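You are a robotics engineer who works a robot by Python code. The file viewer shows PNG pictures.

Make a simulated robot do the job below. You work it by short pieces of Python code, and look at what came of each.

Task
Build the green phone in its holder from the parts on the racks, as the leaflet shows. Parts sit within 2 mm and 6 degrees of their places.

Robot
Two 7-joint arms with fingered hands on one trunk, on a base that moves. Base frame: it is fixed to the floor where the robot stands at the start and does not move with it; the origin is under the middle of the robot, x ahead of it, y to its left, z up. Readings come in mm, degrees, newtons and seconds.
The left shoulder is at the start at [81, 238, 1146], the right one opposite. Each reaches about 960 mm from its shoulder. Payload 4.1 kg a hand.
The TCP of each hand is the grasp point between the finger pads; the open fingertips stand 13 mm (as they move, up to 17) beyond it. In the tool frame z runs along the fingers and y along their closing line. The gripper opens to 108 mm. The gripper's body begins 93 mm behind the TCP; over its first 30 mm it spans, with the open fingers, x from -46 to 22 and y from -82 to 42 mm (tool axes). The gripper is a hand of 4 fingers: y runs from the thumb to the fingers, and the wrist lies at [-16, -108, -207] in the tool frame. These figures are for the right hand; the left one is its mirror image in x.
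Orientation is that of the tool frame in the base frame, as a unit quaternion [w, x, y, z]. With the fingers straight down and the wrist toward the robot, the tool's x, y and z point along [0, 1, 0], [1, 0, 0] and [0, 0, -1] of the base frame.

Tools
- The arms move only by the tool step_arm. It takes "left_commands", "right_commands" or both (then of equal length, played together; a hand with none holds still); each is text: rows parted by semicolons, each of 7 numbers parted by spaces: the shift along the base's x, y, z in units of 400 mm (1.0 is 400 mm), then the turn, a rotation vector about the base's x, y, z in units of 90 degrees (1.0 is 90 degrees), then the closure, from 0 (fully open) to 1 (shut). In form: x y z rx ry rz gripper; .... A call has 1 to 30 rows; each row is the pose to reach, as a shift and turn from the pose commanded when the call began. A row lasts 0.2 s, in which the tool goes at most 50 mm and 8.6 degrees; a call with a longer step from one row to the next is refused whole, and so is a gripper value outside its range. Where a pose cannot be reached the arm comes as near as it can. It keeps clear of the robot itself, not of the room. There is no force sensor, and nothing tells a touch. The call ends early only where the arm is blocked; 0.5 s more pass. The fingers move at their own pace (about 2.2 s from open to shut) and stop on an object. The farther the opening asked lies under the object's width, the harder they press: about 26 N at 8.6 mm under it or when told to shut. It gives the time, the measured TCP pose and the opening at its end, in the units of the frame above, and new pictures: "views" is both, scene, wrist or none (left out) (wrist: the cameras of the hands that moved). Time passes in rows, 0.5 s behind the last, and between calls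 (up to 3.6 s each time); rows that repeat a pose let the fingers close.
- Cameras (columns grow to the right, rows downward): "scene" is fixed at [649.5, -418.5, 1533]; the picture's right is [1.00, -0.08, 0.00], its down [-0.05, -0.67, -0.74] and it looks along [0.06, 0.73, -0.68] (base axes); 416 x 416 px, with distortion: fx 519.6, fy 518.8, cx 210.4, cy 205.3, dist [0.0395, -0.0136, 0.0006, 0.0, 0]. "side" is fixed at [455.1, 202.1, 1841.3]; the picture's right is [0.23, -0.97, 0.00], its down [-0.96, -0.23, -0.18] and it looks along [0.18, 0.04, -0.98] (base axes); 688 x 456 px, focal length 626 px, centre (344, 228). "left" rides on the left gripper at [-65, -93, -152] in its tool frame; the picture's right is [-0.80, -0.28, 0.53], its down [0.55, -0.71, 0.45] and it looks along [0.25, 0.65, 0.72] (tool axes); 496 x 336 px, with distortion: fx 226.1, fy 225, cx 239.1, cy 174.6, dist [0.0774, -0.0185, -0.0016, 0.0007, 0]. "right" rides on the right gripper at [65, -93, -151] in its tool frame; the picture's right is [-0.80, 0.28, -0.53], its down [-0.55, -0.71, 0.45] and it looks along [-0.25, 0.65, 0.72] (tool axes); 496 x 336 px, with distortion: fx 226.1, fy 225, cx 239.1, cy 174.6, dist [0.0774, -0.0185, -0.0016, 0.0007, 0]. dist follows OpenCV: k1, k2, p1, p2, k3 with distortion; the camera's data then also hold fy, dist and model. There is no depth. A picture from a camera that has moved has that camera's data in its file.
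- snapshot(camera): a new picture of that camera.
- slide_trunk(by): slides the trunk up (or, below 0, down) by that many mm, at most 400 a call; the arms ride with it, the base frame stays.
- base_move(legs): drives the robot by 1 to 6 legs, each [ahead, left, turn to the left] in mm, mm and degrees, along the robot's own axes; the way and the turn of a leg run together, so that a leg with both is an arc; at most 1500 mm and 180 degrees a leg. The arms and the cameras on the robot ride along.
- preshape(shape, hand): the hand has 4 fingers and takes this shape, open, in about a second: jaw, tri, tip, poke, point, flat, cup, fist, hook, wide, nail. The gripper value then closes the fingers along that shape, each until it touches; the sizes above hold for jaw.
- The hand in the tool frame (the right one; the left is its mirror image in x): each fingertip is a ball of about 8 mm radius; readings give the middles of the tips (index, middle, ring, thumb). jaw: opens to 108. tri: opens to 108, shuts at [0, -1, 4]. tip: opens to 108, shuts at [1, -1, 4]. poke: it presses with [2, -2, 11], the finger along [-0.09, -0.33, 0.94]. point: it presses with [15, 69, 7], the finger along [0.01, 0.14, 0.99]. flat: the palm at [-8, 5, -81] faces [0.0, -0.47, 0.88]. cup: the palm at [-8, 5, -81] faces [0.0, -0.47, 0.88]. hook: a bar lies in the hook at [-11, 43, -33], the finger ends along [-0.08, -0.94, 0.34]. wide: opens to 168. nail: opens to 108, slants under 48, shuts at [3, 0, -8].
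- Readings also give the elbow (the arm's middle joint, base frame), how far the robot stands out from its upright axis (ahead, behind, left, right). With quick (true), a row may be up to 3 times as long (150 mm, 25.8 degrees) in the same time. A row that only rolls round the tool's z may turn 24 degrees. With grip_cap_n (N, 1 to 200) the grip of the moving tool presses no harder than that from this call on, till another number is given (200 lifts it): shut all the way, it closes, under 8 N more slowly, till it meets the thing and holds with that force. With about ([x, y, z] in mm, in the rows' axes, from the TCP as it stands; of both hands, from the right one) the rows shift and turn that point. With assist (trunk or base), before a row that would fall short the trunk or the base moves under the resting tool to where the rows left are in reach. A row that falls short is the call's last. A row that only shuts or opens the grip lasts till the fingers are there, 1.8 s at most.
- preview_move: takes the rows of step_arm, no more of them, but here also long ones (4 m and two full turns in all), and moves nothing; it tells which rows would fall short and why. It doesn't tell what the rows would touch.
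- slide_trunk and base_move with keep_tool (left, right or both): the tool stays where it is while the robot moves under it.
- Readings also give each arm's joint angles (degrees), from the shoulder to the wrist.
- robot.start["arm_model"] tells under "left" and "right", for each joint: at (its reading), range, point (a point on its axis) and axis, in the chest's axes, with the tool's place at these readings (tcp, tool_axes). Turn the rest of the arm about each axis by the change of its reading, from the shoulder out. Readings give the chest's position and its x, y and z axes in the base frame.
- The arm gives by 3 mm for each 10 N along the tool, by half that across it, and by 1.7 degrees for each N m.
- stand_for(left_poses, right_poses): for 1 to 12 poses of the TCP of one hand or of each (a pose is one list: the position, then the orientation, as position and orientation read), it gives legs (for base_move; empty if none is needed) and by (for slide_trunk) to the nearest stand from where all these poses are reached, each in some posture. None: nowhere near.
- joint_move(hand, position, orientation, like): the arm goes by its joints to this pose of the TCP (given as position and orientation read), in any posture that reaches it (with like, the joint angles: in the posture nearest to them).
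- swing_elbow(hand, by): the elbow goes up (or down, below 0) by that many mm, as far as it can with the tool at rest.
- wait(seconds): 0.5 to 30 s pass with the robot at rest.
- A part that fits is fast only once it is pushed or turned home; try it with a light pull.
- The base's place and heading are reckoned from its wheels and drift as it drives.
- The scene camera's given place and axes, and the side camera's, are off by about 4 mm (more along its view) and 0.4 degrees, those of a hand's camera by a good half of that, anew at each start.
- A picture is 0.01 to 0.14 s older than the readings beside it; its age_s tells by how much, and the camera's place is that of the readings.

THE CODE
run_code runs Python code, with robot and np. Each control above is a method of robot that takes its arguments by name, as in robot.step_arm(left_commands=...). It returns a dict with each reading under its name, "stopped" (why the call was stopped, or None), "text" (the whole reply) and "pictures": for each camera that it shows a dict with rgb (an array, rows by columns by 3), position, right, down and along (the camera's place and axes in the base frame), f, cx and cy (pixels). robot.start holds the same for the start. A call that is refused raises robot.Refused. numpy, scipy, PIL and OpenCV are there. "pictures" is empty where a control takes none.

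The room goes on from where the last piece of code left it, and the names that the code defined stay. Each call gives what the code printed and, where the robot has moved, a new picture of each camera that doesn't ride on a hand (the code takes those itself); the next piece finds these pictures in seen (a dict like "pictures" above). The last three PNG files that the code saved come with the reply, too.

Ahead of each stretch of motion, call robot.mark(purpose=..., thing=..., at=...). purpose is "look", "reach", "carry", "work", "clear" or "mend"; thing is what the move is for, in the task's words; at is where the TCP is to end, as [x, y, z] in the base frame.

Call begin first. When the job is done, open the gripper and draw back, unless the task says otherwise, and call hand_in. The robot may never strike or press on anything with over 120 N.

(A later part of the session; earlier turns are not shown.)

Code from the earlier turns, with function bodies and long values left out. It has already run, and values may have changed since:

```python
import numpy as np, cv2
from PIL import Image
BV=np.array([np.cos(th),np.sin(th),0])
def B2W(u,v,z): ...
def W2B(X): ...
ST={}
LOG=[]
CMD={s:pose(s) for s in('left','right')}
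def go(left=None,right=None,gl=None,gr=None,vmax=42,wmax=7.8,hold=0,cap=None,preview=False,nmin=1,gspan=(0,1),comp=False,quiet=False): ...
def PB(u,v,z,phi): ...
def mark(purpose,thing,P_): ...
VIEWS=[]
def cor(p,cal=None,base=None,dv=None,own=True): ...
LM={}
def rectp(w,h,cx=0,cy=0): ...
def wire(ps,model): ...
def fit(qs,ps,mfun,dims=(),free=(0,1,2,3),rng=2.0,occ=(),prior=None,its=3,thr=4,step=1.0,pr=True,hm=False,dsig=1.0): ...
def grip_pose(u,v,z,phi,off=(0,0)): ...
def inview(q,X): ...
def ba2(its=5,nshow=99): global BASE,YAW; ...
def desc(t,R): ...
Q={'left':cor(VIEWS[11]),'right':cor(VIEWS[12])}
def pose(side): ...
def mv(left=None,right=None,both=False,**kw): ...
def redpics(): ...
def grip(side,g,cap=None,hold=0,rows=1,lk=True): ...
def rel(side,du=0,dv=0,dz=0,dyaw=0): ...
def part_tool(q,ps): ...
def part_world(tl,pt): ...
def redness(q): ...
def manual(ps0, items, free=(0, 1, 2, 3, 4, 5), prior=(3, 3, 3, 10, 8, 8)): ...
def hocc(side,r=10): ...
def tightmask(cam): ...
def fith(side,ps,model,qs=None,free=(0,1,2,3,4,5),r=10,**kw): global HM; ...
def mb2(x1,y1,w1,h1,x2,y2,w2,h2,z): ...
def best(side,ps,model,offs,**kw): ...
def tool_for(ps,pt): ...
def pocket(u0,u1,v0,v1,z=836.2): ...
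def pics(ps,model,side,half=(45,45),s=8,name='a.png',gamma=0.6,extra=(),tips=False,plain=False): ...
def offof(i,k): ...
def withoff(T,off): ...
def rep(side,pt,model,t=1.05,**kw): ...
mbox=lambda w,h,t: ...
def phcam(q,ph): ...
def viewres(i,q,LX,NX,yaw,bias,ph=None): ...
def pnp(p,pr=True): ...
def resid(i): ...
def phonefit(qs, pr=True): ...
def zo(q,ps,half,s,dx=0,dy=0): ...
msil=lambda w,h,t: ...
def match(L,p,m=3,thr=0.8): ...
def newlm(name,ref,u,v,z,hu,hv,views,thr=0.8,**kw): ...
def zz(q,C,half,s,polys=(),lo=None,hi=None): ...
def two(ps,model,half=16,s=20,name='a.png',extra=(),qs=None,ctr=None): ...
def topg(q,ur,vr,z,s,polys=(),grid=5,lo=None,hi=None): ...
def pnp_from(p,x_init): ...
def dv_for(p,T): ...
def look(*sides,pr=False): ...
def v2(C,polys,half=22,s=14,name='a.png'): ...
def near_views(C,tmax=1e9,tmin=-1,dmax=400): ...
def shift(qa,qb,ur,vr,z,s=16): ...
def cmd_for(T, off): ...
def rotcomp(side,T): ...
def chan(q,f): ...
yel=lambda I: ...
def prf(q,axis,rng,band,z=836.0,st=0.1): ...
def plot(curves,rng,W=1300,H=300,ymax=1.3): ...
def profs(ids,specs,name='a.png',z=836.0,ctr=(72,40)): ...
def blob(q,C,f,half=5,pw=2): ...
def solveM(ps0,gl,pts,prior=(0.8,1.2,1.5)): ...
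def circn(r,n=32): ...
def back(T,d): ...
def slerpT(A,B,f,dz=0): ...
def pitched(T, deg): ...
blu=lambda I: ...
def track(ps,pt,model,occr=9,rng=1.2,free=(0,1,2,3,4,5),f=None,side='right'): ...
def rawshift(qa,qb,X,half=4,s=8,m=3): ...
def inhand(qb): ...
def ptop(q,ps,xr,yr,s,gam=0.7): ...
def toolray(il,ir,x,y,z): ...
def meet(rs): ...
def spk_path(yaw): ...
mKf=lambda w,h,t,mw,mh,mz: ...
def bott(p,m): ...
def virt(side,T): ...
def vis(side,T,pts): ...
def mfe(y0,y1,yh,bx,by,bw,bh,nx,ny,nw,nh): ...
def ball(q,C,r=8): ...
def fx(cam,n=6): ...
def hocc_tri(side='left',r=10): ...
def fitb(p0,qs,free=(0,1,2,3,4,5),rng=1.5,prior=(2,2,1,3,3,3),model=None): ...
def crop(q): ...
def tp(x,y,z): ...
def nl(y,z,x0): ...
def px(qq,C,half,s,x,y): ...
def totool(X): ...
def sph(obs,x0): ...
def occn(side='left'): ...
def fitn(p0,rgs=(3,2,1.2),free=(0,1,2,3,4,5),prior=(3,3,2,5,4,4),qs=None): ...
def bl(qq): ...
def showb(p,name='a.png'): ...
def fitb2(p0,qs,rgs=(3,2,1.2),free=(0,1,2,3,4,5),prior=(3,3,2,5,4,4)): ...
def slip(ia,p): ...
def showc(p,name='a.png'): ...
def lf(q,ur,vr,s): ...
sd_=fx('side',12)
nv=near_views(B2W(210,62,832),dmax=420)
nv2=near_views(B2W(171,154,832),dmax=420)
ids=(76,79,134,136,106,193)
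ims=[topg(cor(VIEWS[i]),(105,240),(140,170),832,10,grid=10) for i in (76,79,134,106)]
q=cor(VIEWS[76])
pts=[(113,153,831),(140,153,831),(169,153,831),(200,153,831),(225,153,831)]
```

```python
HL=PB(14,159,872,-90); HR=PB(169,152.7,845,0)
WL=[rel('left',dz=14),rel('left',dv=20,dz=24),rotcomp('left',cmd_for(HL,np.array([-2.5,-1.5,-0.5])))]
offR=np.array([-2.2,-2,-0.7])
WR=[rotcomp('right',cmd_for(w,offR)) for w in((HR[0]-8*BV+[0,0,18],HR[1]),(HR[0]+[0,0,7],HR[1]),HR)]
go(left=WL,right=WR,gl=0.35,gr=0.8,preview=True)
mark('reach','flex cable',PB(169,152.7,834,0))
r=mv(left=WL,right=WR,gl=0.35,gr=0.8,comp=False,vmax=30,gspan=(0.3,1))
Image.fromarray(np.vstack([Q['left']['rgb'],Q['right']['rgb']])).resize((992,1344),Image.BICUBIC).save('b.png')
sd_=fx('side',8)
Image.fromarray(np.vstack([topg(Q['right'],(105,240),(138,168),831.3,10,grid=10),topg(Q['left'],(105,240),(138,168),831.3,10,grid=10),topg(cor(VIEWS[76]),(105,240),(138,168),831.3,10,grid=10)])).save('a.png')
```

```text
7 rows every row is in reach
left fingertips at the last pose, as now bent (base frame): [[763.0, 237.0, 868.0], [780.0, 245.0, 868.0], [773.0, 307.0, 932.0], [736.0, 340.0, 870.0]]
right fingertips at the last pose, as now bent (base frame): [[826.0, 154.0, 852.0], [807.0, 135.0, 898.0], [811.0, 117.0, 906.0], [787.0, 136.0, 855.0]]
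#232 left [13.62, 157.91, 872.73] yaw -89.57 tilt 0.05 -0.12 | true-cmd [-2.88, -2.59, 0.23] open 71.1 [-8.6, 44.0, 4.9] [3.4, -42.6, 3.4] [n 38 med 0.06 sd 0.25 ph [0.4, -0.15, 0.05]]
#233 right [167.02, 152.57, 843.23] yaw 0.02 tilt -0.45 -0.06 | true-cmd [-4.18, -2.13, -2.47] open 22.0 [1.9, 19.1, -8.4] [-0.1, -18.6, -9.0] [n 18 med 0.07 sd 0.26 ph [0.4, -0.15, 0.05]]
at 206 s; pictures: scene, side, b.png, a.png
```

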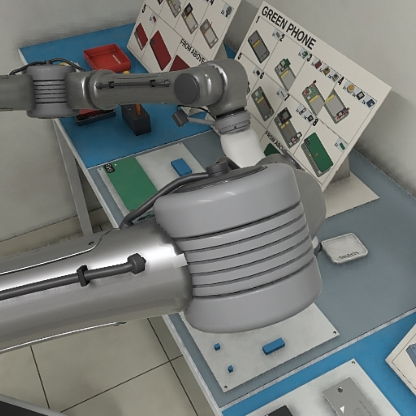

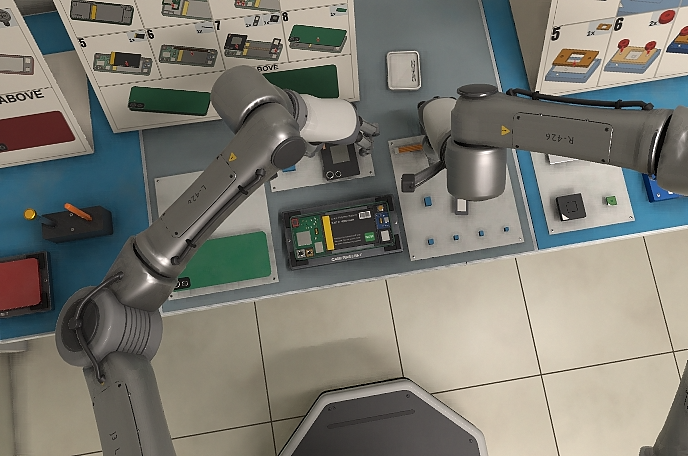

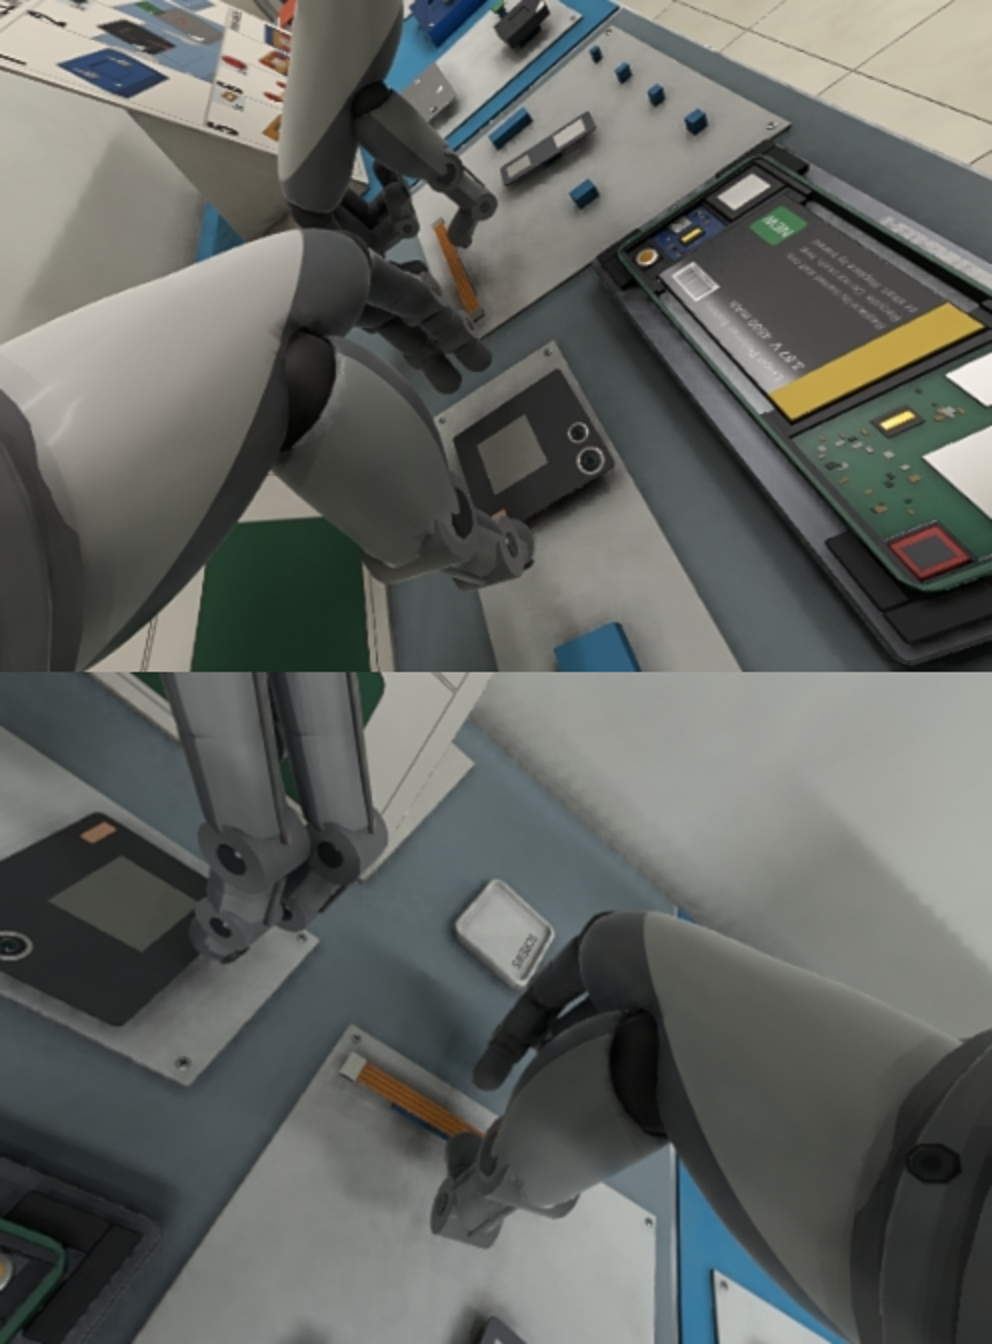

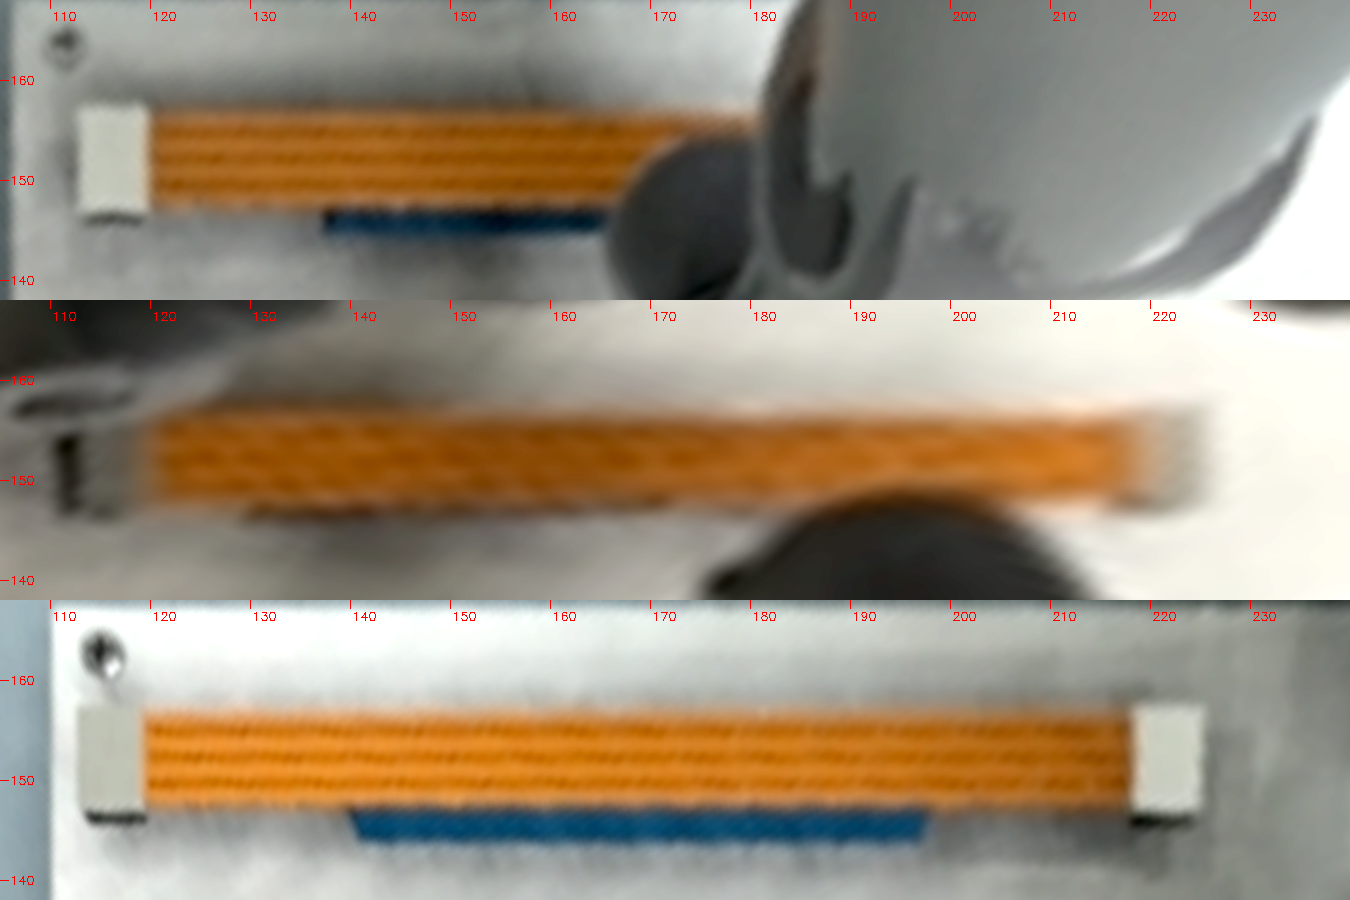

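```python
def mcabf(L,w,pw,ph): return [(rectp(L,w),0,0),(rectp(pw,ph,-(L+pw)/2,0),0.2,0.2),(rectp(pw,ph,(L+pw)/2,0),0.2,0.2)]
qs=[Q['right'],Q['left'],cor(VIEWS[76]),cor(VIEWS[79])]
pc=np.array([169,152.2,831.3,0,0,0]); dc=(98.3,9.7,7,11)
for rg in(1.5,1.0): pc,dc=fit(qs,pc,mcabf,dims=dc,free=(0,1,2,3),rng=rg,hm=True,occ=hocc('right',10),dsig=0.5)
mcab=mcabf(*dc)
G=pitched(grip_pose(pc[0],pc[1],pc[2]+2.0,pc[3],(0.75,2.0)),1.6); print(desc(*G))
off=W2B(Q['right']['tool'][0])-W2B(CMD['right'][0]); off+=[0.3,0,0.7]
for n in('cabL','cabR'): LM[n]['t1']=ST['clock']+1.5
W=[rotcomp('right',cmd_for(w,off)) for w in((G[0]+[0,0,4],G[1]),G)]
r=mv(right=W,comp=False,vmax=4,both=True)
print(part_tool(Q['right'],pc)[0].round(2))
def showr(p,model,name='a.png',hr=(60,50),sr=7,hl=(35,35),sl=10,extra=(),cr=None,cl=None):
    Image.fromarray(np.hstack([zz(Q['right'],B2W(*p[:3]) if cr is None else B2W(*cr),hr,sr,wire(p,model)+list(extra)),zz(Q['left'],B2W(*p[:3]) if cl is None else B2W(*cl),hl,sl,wire(p,model)+list(extra))])).save(name)
showr(pc,mcab)
```

```text
pose [168.96, 151.7, 831.62, -0.08, 0.0, 0.0] dims [98.68, 8.86, 6.79, 10.57] sd [0.03, 0.05, 0.08, 0.03, 0.07, 0.04, 0.04, 0.09] | n,med px [(233, 113, 0.14), (232, 195, 0.14), (76, 179, 0.22), (79, 184, 0.25)]
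pose [168.97, 151.69, 831.6, -0.07, 0.0, 0.0] dims [98.71, 8.82, 6.79, 10.51] sd [0.03, 0.05, 0.08, 0.03, 0.07, 0.04, 0.04, 0.09] | n,med px [(233, 113, 0.13), (232, 194, 0.13), (76, 180, 0.14), (79, 188, 0.25)]
[169.72, 149.69, 833.6] yaw -0.07 tilt 1.60 -0.00
#234 left [13.82, 157.8, 872.6] yaw -89.53 tilt 0.15 -0.15 | true-cmd [-2.68, -2.7, 0.1] open 71.0 [-9.0, 42.7, 4.9] [5.1, -43.5, 2.4] [n 37 med 0.04 sd 0.25 ph [0.4, -0.15, 0.05]]
#235 right [170.2, 150.33, 834.64] yaw 0.19 tilt 1.79 0.28 | true-cmd [-3.4, -1.49, -0.73] open 22.0 [1.9, 19.1, -8.4] [-0.1, -18.6, -9.0] [n 18 med 0.08 sd 0.24 ph [0.4, -0.15, 0.05]]
[1.2 1.3 3.1]
at 207 s; pictures: scene, side, a.png
```

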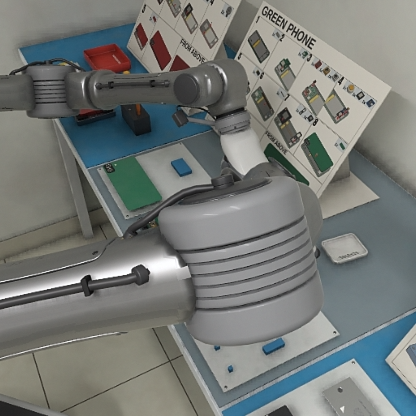

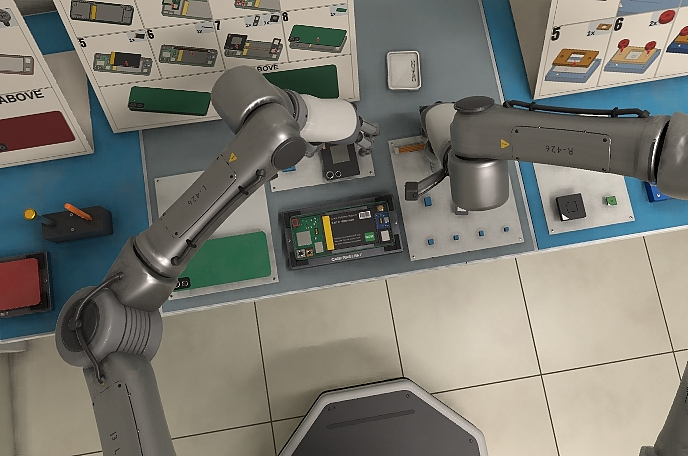

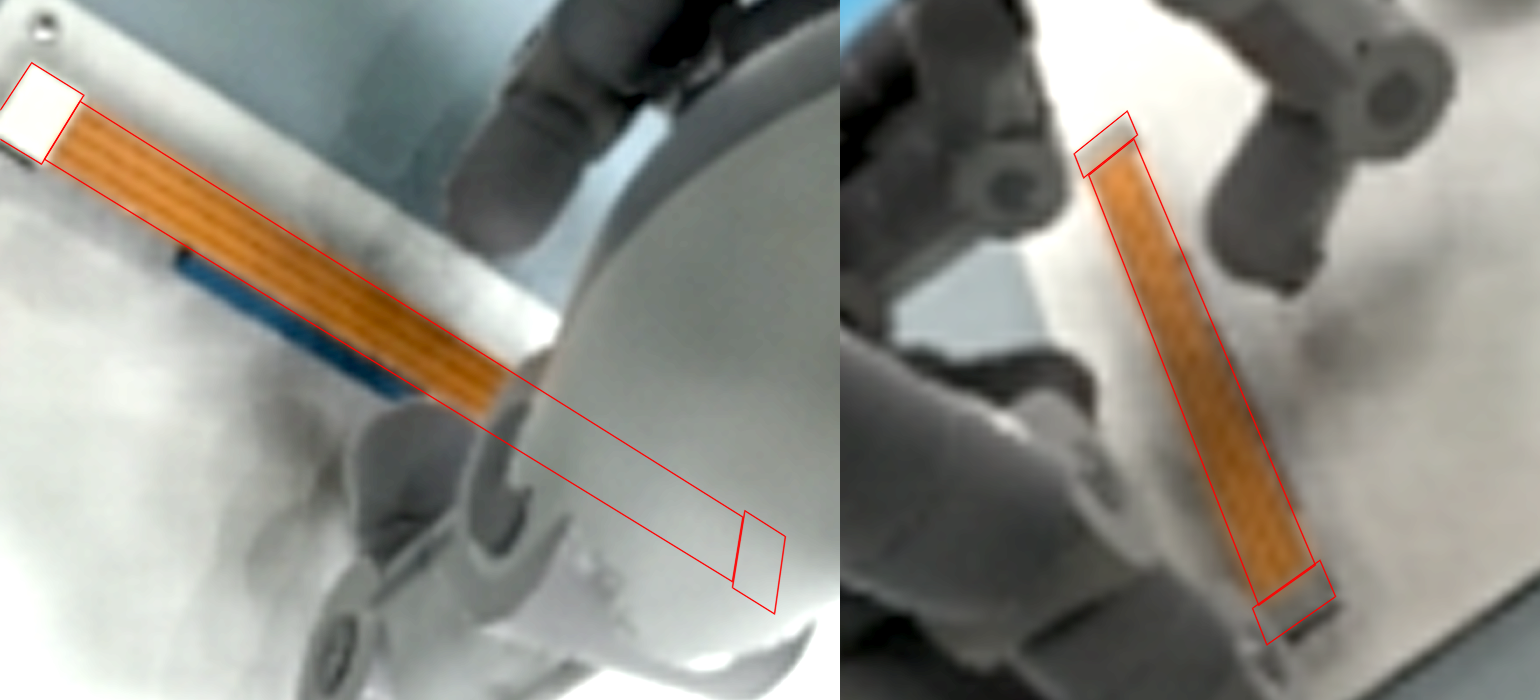

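```python
r=mv(right=[rel('right',dz=-1.6,du=-0.2,dv=-0.2)],gr=0.88,comp=False,vmax=4,both=True,cap=5)
print(part_tool(Q['right'],pc)[0].round(2))
showr(pc,mcab)
```

```text
#236 left [13.71, 157.72, 872.86] yaw -89.54 tilt 0.15 -0.11 | true-cmd [-2.79, -2.78, 0.36] open 71.0 [-9.0, 42.7, 4.9] [5.1, -43.5, 2.4] [n 36 med 0.05 sd 0.25 ph [0.4, -0.15, 0.05]]
#237 right [170.32, 149.86, 832.0] yaw 0.20 tilt 1.79 0.31 | true-cmd [-3.08, -1.77, -1.76] open 14.1 [2.8, 15.5, -7.2] [0.7, -13.9, -8.8] [n 21 med 0.07 sd 0.24 ph [0.4, -0.15, 0.05]]
[1.3 1.8 0.5]
at 208 s; pictures: scene, side, a.png
```

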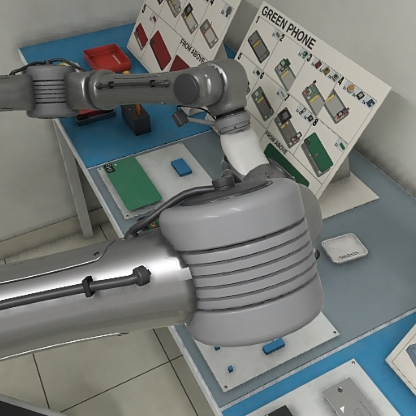

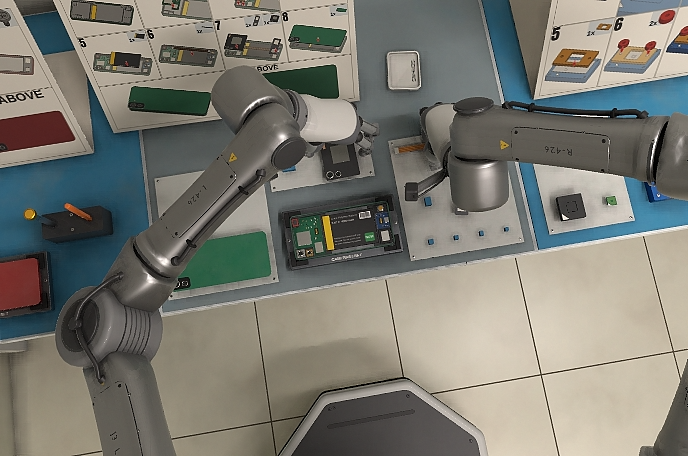

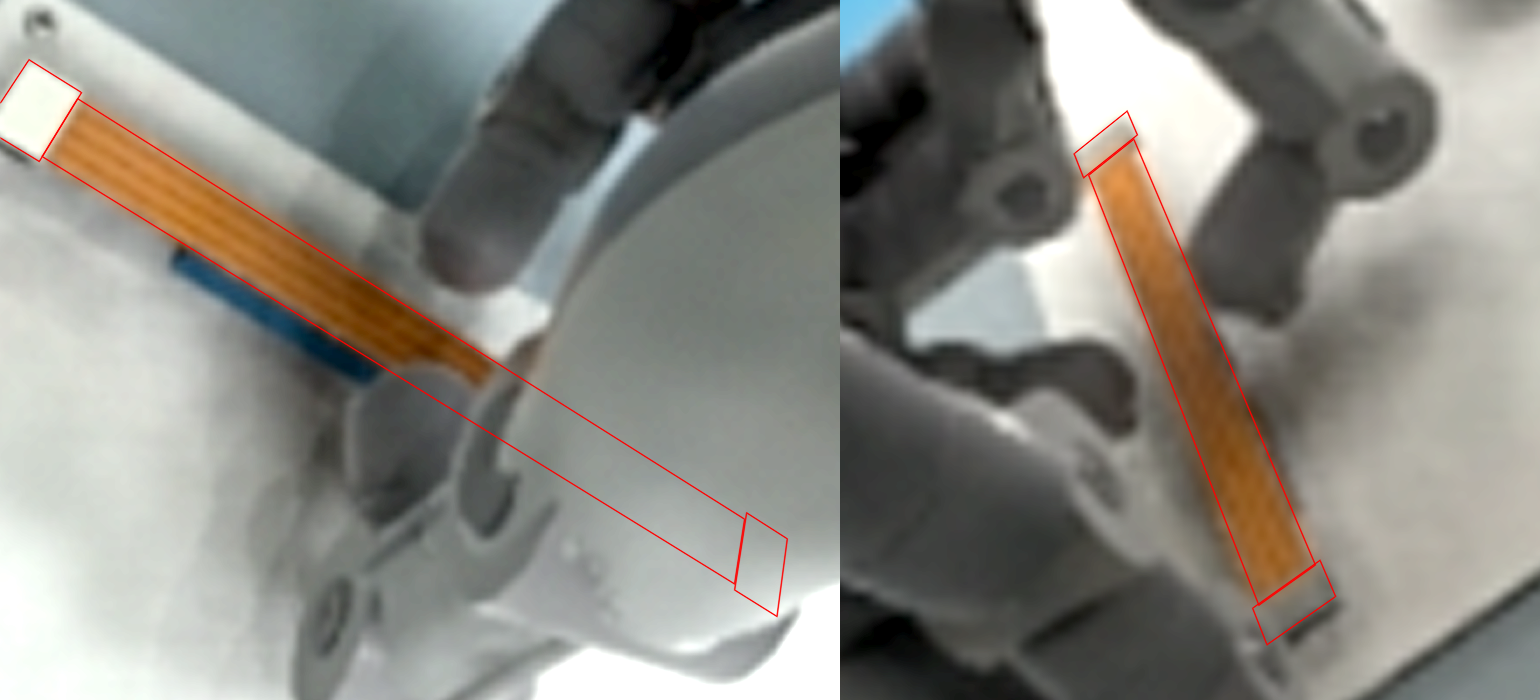

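```python
r=go(right=[rel('right',dz=0.8)],gr=1.0,cap=5,quiet=True,nmin=2,hold=2)
look('left','right'); print(part_tool(Q['right'],pc)[0].round(2))
def fitc(p0,rgs=(2.5,1.5,1.0),free=(0,1,2,3,4,5),prior=(2,2,2,3,10,5),model=None,qs=None):
    for rg in rgs: p0,_=fit(qs or [Q['right'],Q['left']],p0,lambda:(model or mcab),free=free,rng=rg,hm=True,occ=hocc('right',10)+hocc_tri(),prior=prior,pr=(rg==rgs[-1]))
    return p0
pc2=fitc(pc); print(part_tool(Q['right'],pc2)[0].round(2))
showr(pc2,mcab)
```

```text
#238 left [13.68, 157.67, 872.95] yaw -89.54 tilt 0.15 -0.10 | true-cmd [-2.82, -2.83, 0.45] open 71.0 [-9.0, 42.7, 4.9] [5.1, -43.5, 2.4] [n 36 med 0.07 sd 0.29 ph [0.4, -0.15, 0.05]]
#239 right [170.62, 149.98, 834.19] yaw 0.19 tilt 1.86 0.30 | true-cmd [-2.78, -1.64, -0.38] open 0.0 [2.7, 6.9, -8.3] [3.1, -5.9, -10.2] [n 21 med 0.08 sd 0.24 ph [0.4, -0.15, 0.05]]
[1.6 1.6 2.7]
pose [169.24, 151.31, 828.99, -0.29, 4.66, 2.41] dims [] sd [0.06, 0.12, 0.25, 0.14, 1.01, 0.3] | n,med px [(239, 114, 0.13), (238, 121, 0.25)]
[1.4 1.2 5.2]
at 210 s; pictures: scene, side, a.png
```

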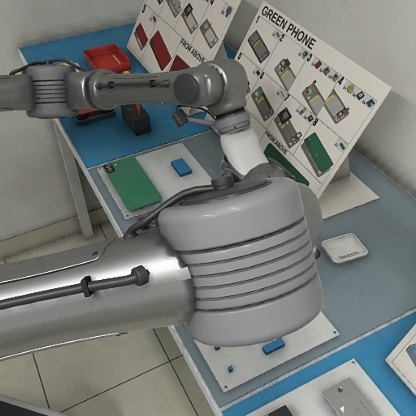

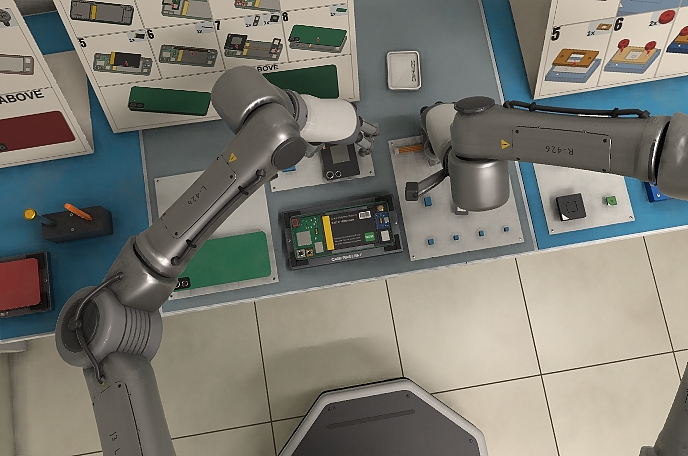

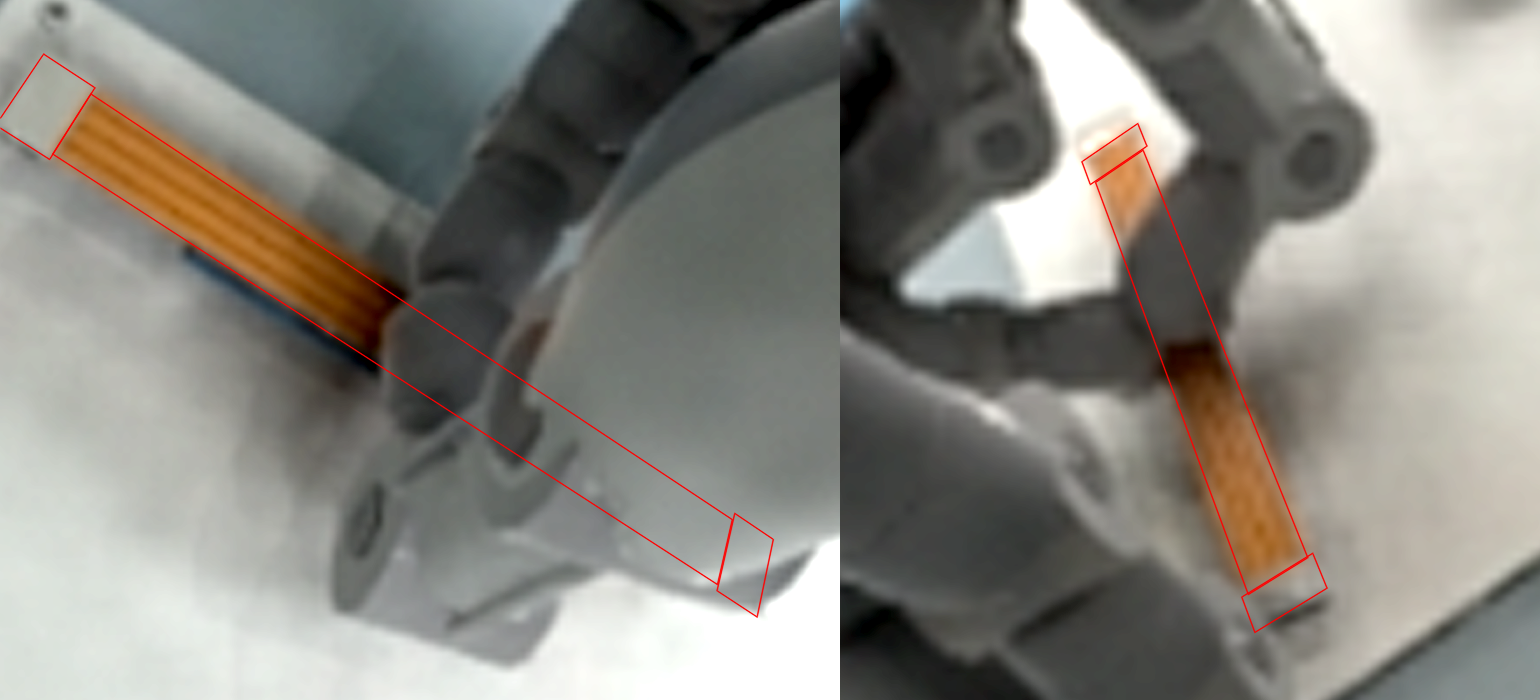

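```python
pcA=pc.copy(); ptc=part_tool(Q['right'],pc+[0,-0.3,-0.2,0,0,0]); idA=(Q['right']['id'],Q['left']['id'])
mark('carry','flex cable',PB(17,36,845,0))
r=mv(right=[rel('right',dz=7)],comp=False,vmax=2.2,both=True)
pp=part_world(Q['right']['tool'],ptc); print('pred',pp.round(2))
Image.fromarray(np.vstack([np.hstack([zz(q1,B2W(150,152,834),(45,35),9,w),zz(q2,B2W(160,152,834),(26.25,26.25),12,w)]) for (q1,q2),w in(((cor(VIEWS[idA[0]]),cor(VIEWS[idA[1]])),wire(pc,mcab)),((Q['right'],Q['left']),wire(pp,mcab)))])).save('a.png')
```

```text
#240 left [13.63, 157.73, 872.91] yaw -89.53 tilt 0.17 -0.10 | true-cmd [-2.87, -2.77, 0.41] open 71.0 [-9.0, 42.7, 4.9] [5.1, -43.5, 2.4] [n 38 med 0.04 sd 0.25 ph [0.4, 0.18, 0.22]]
#241 right [170.45, 149.83, 840.99] yaw 0.19 tilt 1.77 0.29 | true-cmd [-2.95, -1.79, -0.57] open 0.0 [3.9, 4.5, -9.0] [3.1, -4.8, -10.0] [n 20 med 0.07 sd 0.25 ph [0.4, -0.15, 0.05]]
pred [168.8 151.2 838.2  -0.1  -0.1  -0. ]
at 212 s; pictures: scene, side, a.png
```

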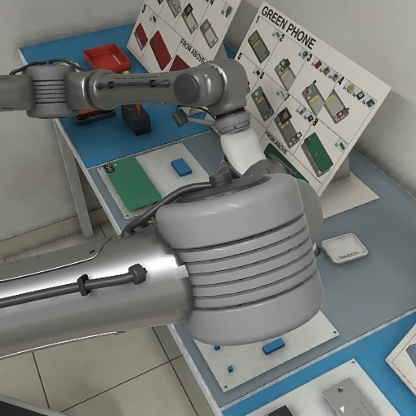

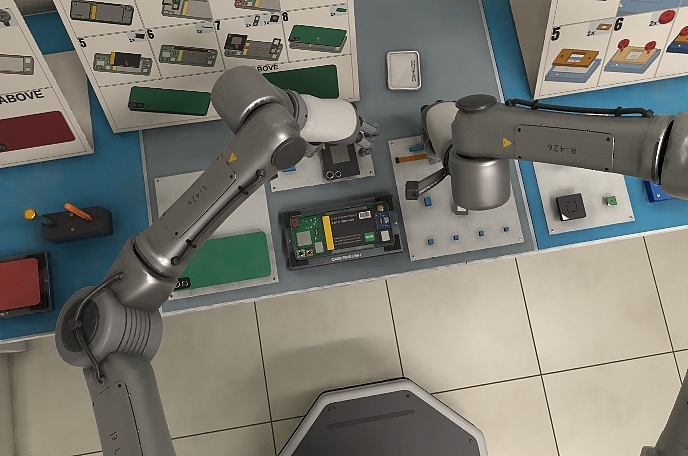

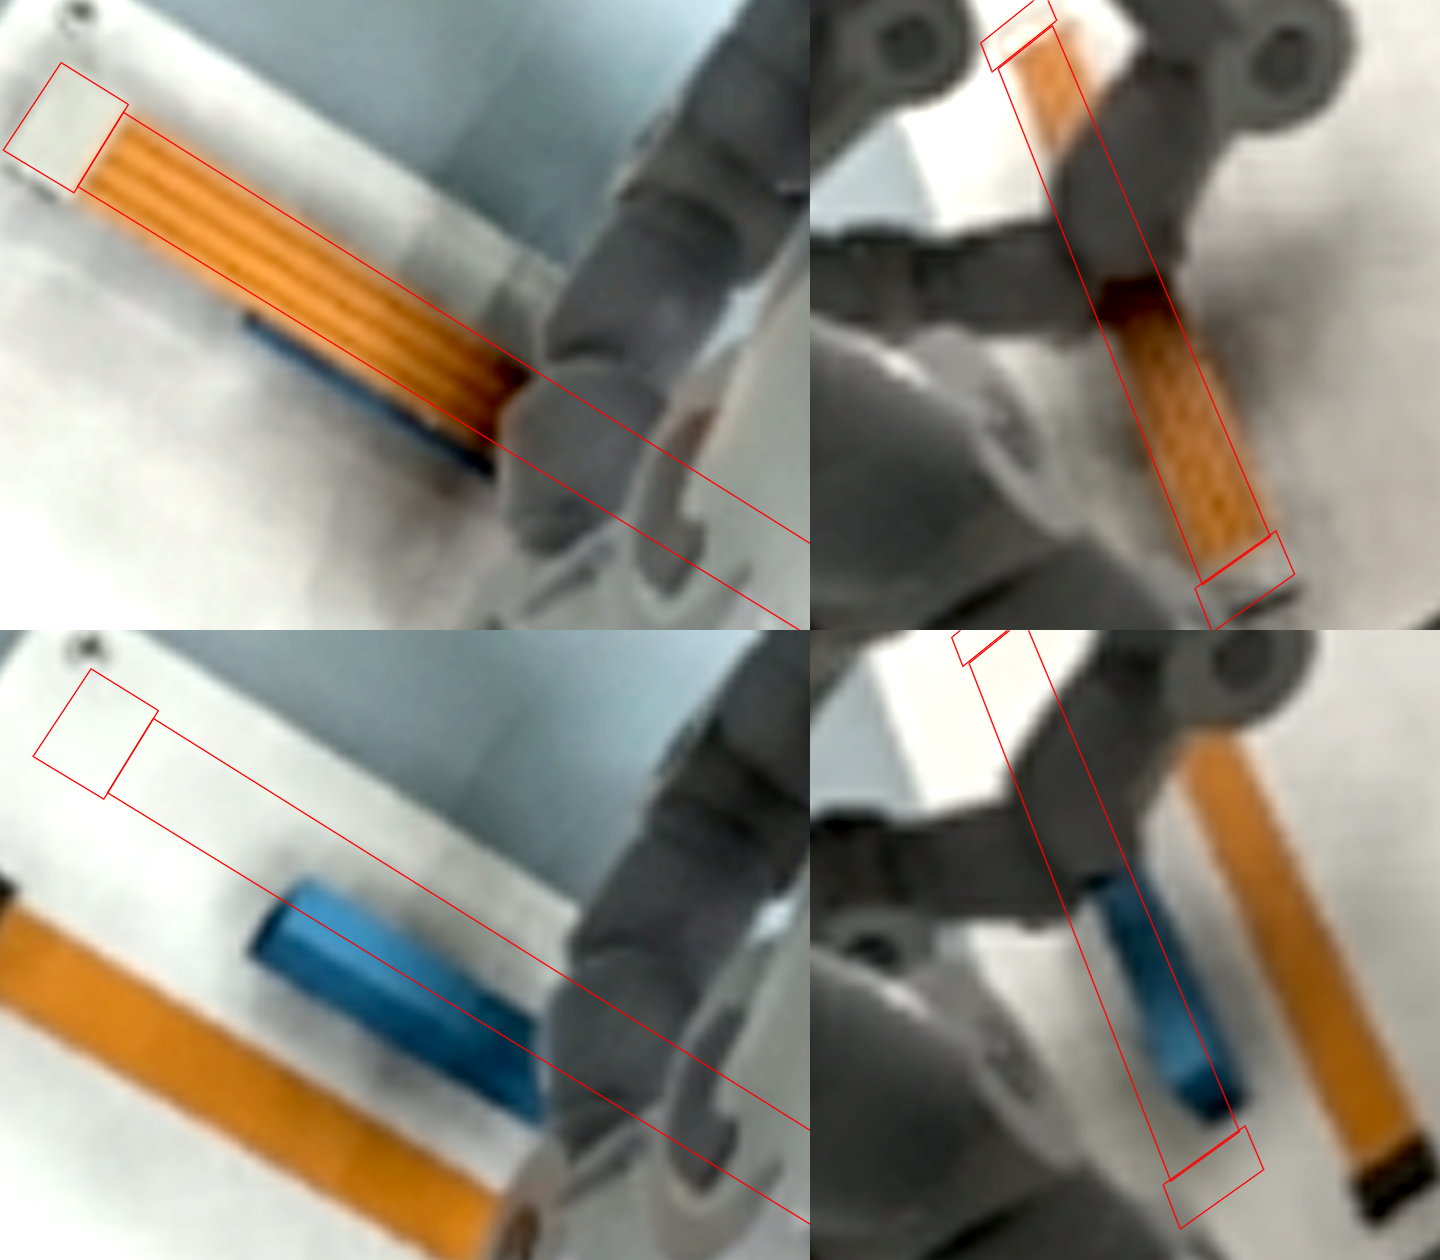

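```python
sd_=fx('side',10)
Image.fromarray(np.vstack([topg(Q['right'],(95,240),(120,168),822.3,9,grid=10),topg(Q['left'],(95,240),(120,168),822.3,9,grid=10),topg(sd_,(95,240),(120,168),822.3,9,grid=10)])).save('a.png')
Image.fromarray(np.hstack([zz(Q['right'],B2W(128,142,824),(42,42),9),zz(Q['left'],B2W(150,142,824),(31.5,31.5),12)])).save('b.png')
```

```text
at 212 s; pictures: a.png, b.png
```

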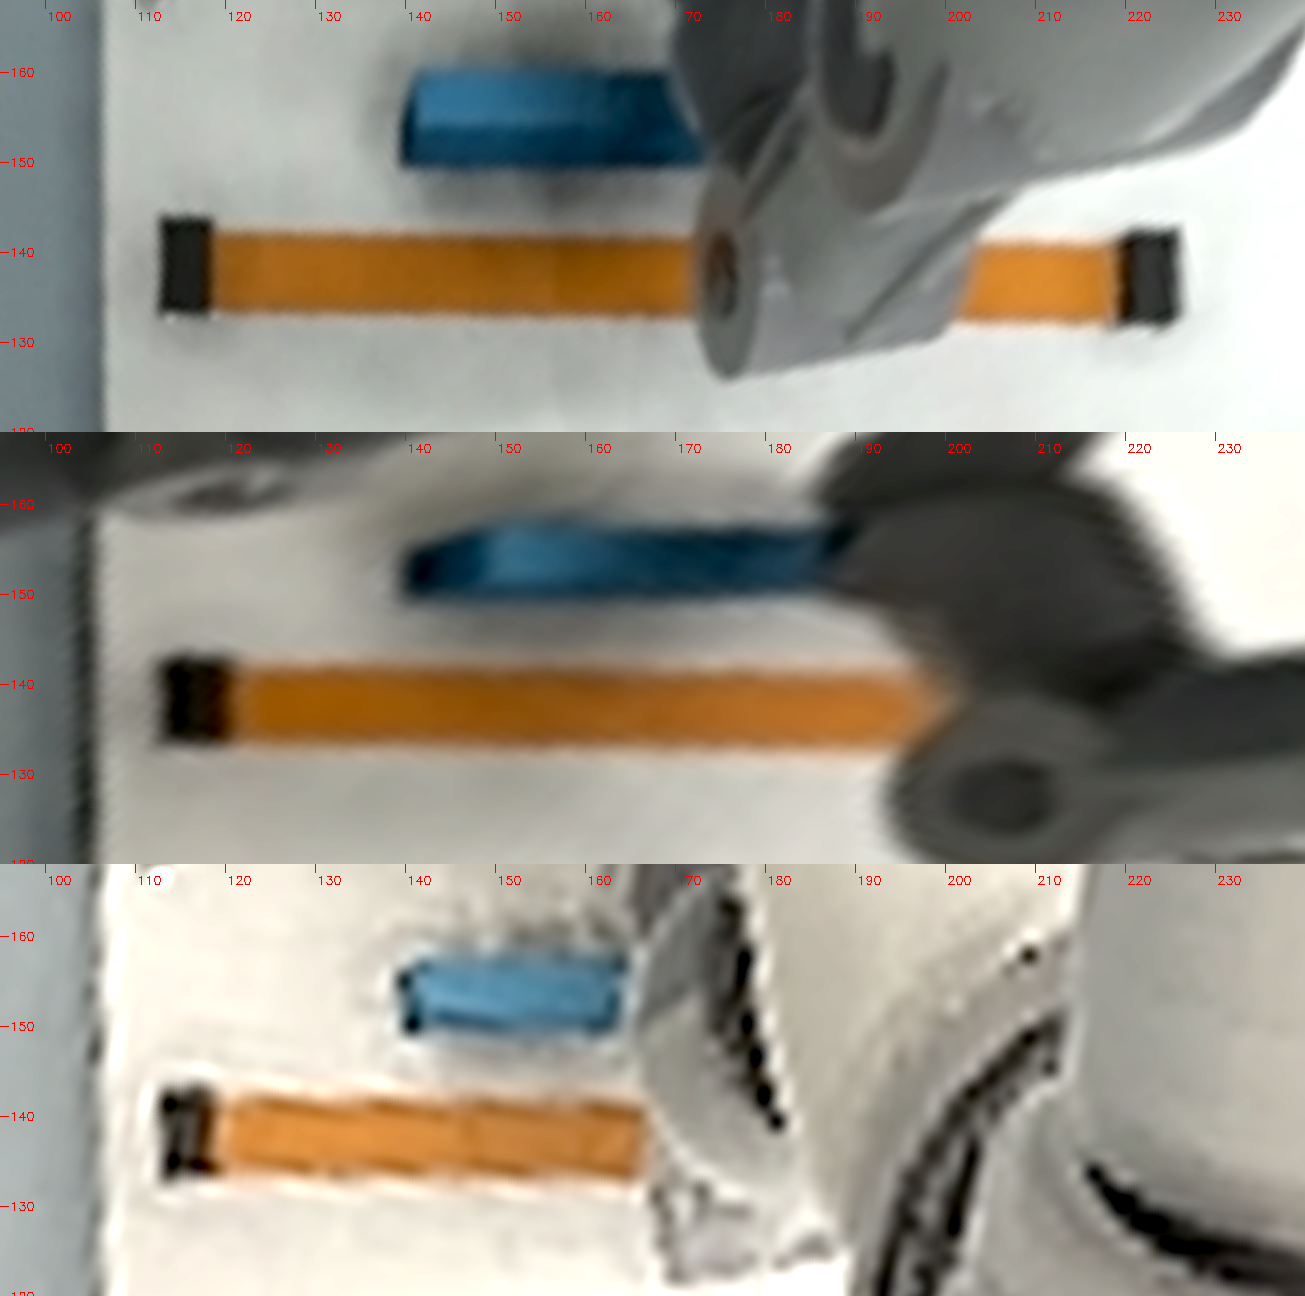

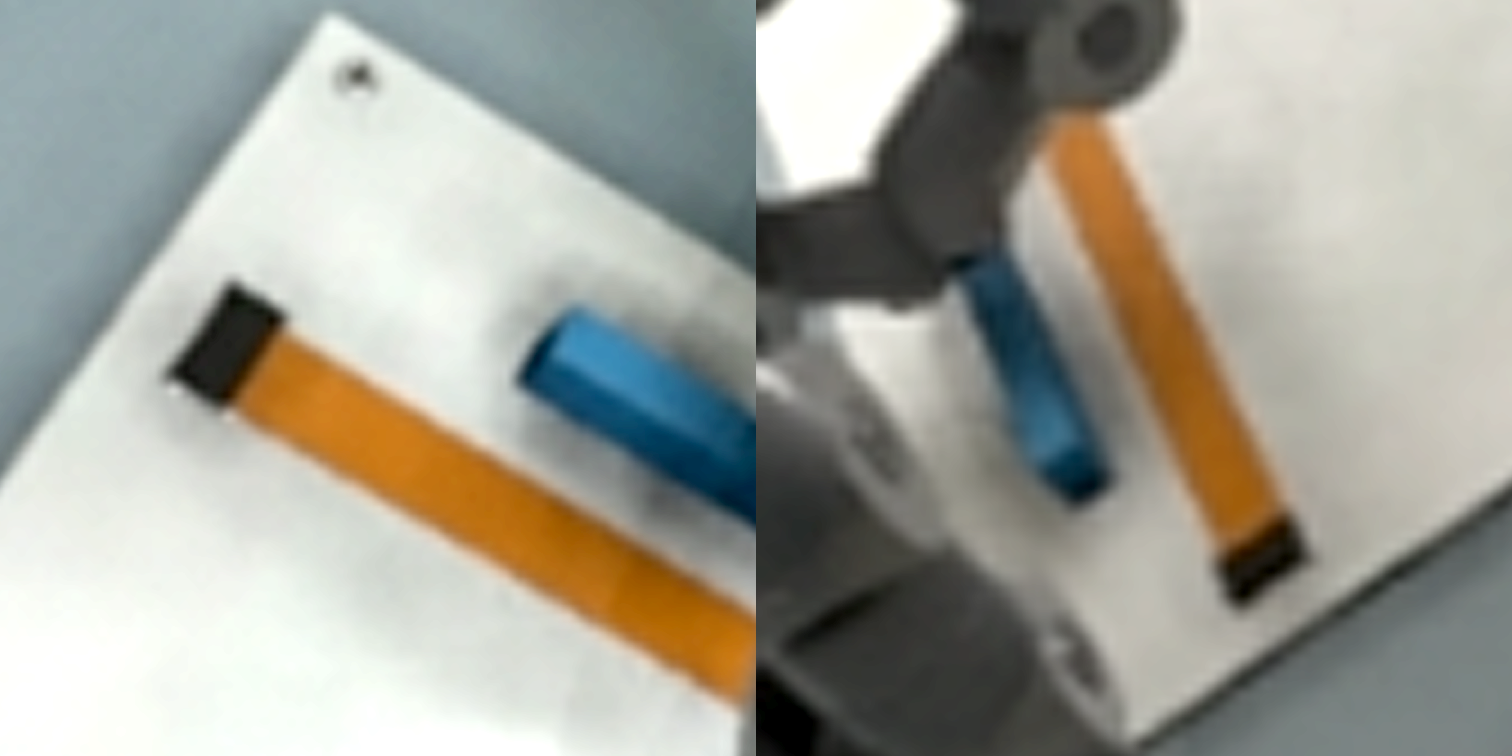

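```python
NT=np.array([-1.3,-18.7,4.4])
def nail_pose(u,v,z,pitch=4,yaw=0,N=None):
    T=pitched(PB(0,0,0,yaw),pitch); return (B2W(u,v,z)-T[1]@(NT if N is None else N),T[1])
def nail_at(side='right',N=None):
    t,R=Q[side]['tool']; return W2B(t+R@(NT if N is None else N)).round(2)
G=nail_pose(169,129,821.5); print(desc(*G))
off=np.array([-3.0,-1.7,-1.1])
W=[rotcomp('right',cmd_for(w,off)) for w in((G[0]+[0,0,13.5],G[1]),)]
mark('mend','flex cable',G)
r=go(right=W,gr=0.68,quiet=True,nmin=3,gspan=(0,0.3),cap=5)
W=[rotcomp('right',cmd_for(w,off)) for w in((G[0]+[0,0,4],G[1]),(G[0]+[0,0,0.8],G[1]))]
r=mv(right=W,comp=False,vmax=4,both=True)
print(nail_at(),ST['right_fingertips'])
def showf(name='a.png',cr=(150,138,824),cl=(150,140,826),polys=()):
    t,R=Q['right']['tool']; nl=(np.array([t+R@(NT+[-4,0,0]),t+R@(NT+[4,0,0])]),(255,0,0))
    Image.fromarray(np.hstack([zz(Q['right'],B2W(*cr),(45,42),9,[nl]+list(polys)),zz(Q['left'],B2W(*cl),(31.5,31.5),12,[nl]+list(polys))])).save(name)
showf()
```

```text
[167.7, 147.35, 827.19] yaw 0.00 tilt 4.00 -0.00
#242 left [13.73, 157.77, 872.81] yaw -89.53 tilt 0.16 -0.11 | true-cmd [-2.77, -2.73, 0.31] open 71.0 [-9.0, 42.7, 4.9] [5.1, -43.5, 2.4] [n 35 med 0.04 sd 0.25 ph [0.4, -0.15, 0.05]]
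#243 right [167.05, 146.89, 828.15] yaw -0.01 tilt 6.21 -0.36 | true-cmd [-3.65, -2.16, -0.95] open 34.5 [0.8, 25.6, -7.1] [-0.5, -26.4, -8.6] [n 19 med 0.12 sd 0.26 ph [0.4, -0.15, 0.05]]
[168.4 128.8 821.8] [[0.8, 25.6, -7.1], [-9.0, -4.1, -49.6], [-26.8, -7.7, -59.7], [-0.5, -26.4, -8.6]]
at 214 s; pictures: scene, side, a.png
```

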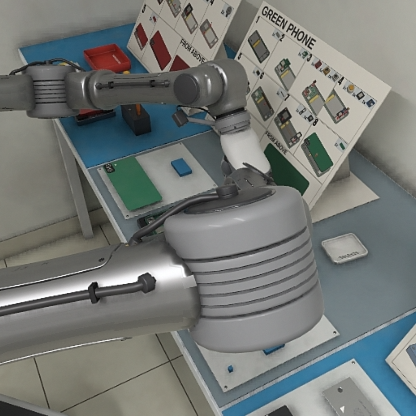

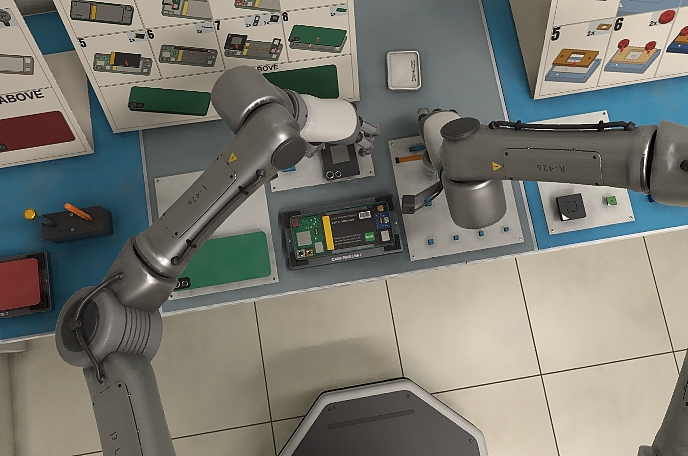

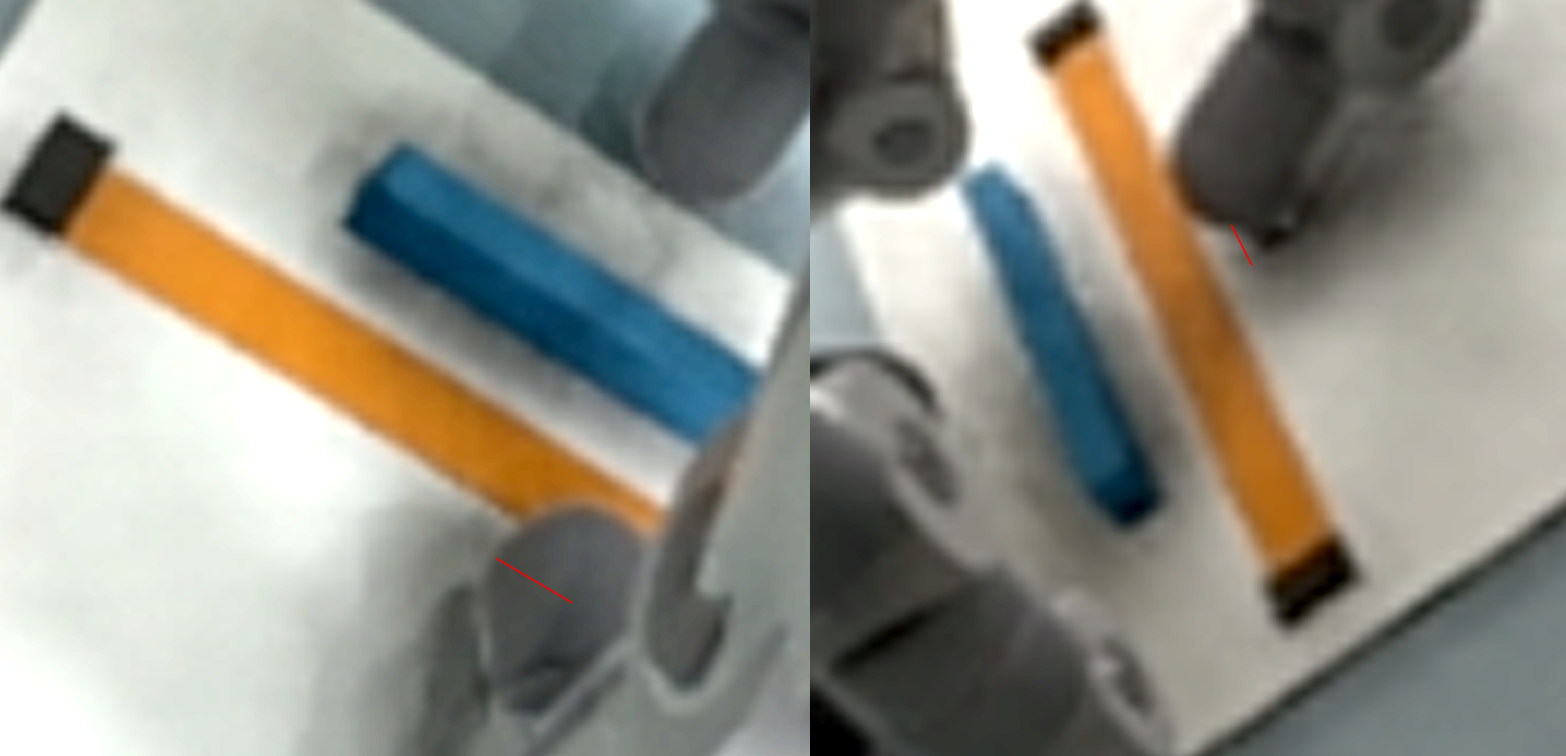

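```python
r=mv(right=[rel('right',dz=-1.1,dv=1.5),rel('right',dz=-1.1,dv=13.6)],comp=False,vmax=3.5,both=True)
print(nail_at(),ST['right_fingertips'])
showf()
Image.fromarray(np.vstack([topg(Q['right'],(95,240),(120,168),822.3,9,grid=10),topg(Q['left'],(95,240),(120,168),822.3,9,grid=10)])).save('b.png')
```

```text
#244 left [13.74, 157.35, 873.27] yaw -89.54 tilt 0.21 -0.12 | true-cmd [-2.76, -3.15, 0.77] open 71.0 [-9.0, 42.7, 4.9] [5.1, -43.5, 2.4] [n 36 med 0.05 sd 0.26 ph [0.4, -0.15, 0.05]]
#245 right [166.88, 159.15, 827.8] yaw -0.08 tilt 5.96 -0.36 | true-cmd [-3.82, -3.5, -0.2] open 34.3 [0.8, 25.6, -7.1] [-0.5, -26.4, -8.6] [n 16 med 0.08 sd 0.26 ph [0.4, -0.15, 0.05]]
[168.2 141.  821.5] [[0.8, 25.6, -7.1], [-9.0, -4.1, -49.6], [-26.8, -7.7, -59.7], [-0.5, -26.4, -8.6]]
at 216 s; pictures: scene, side, a.png, b.png
```

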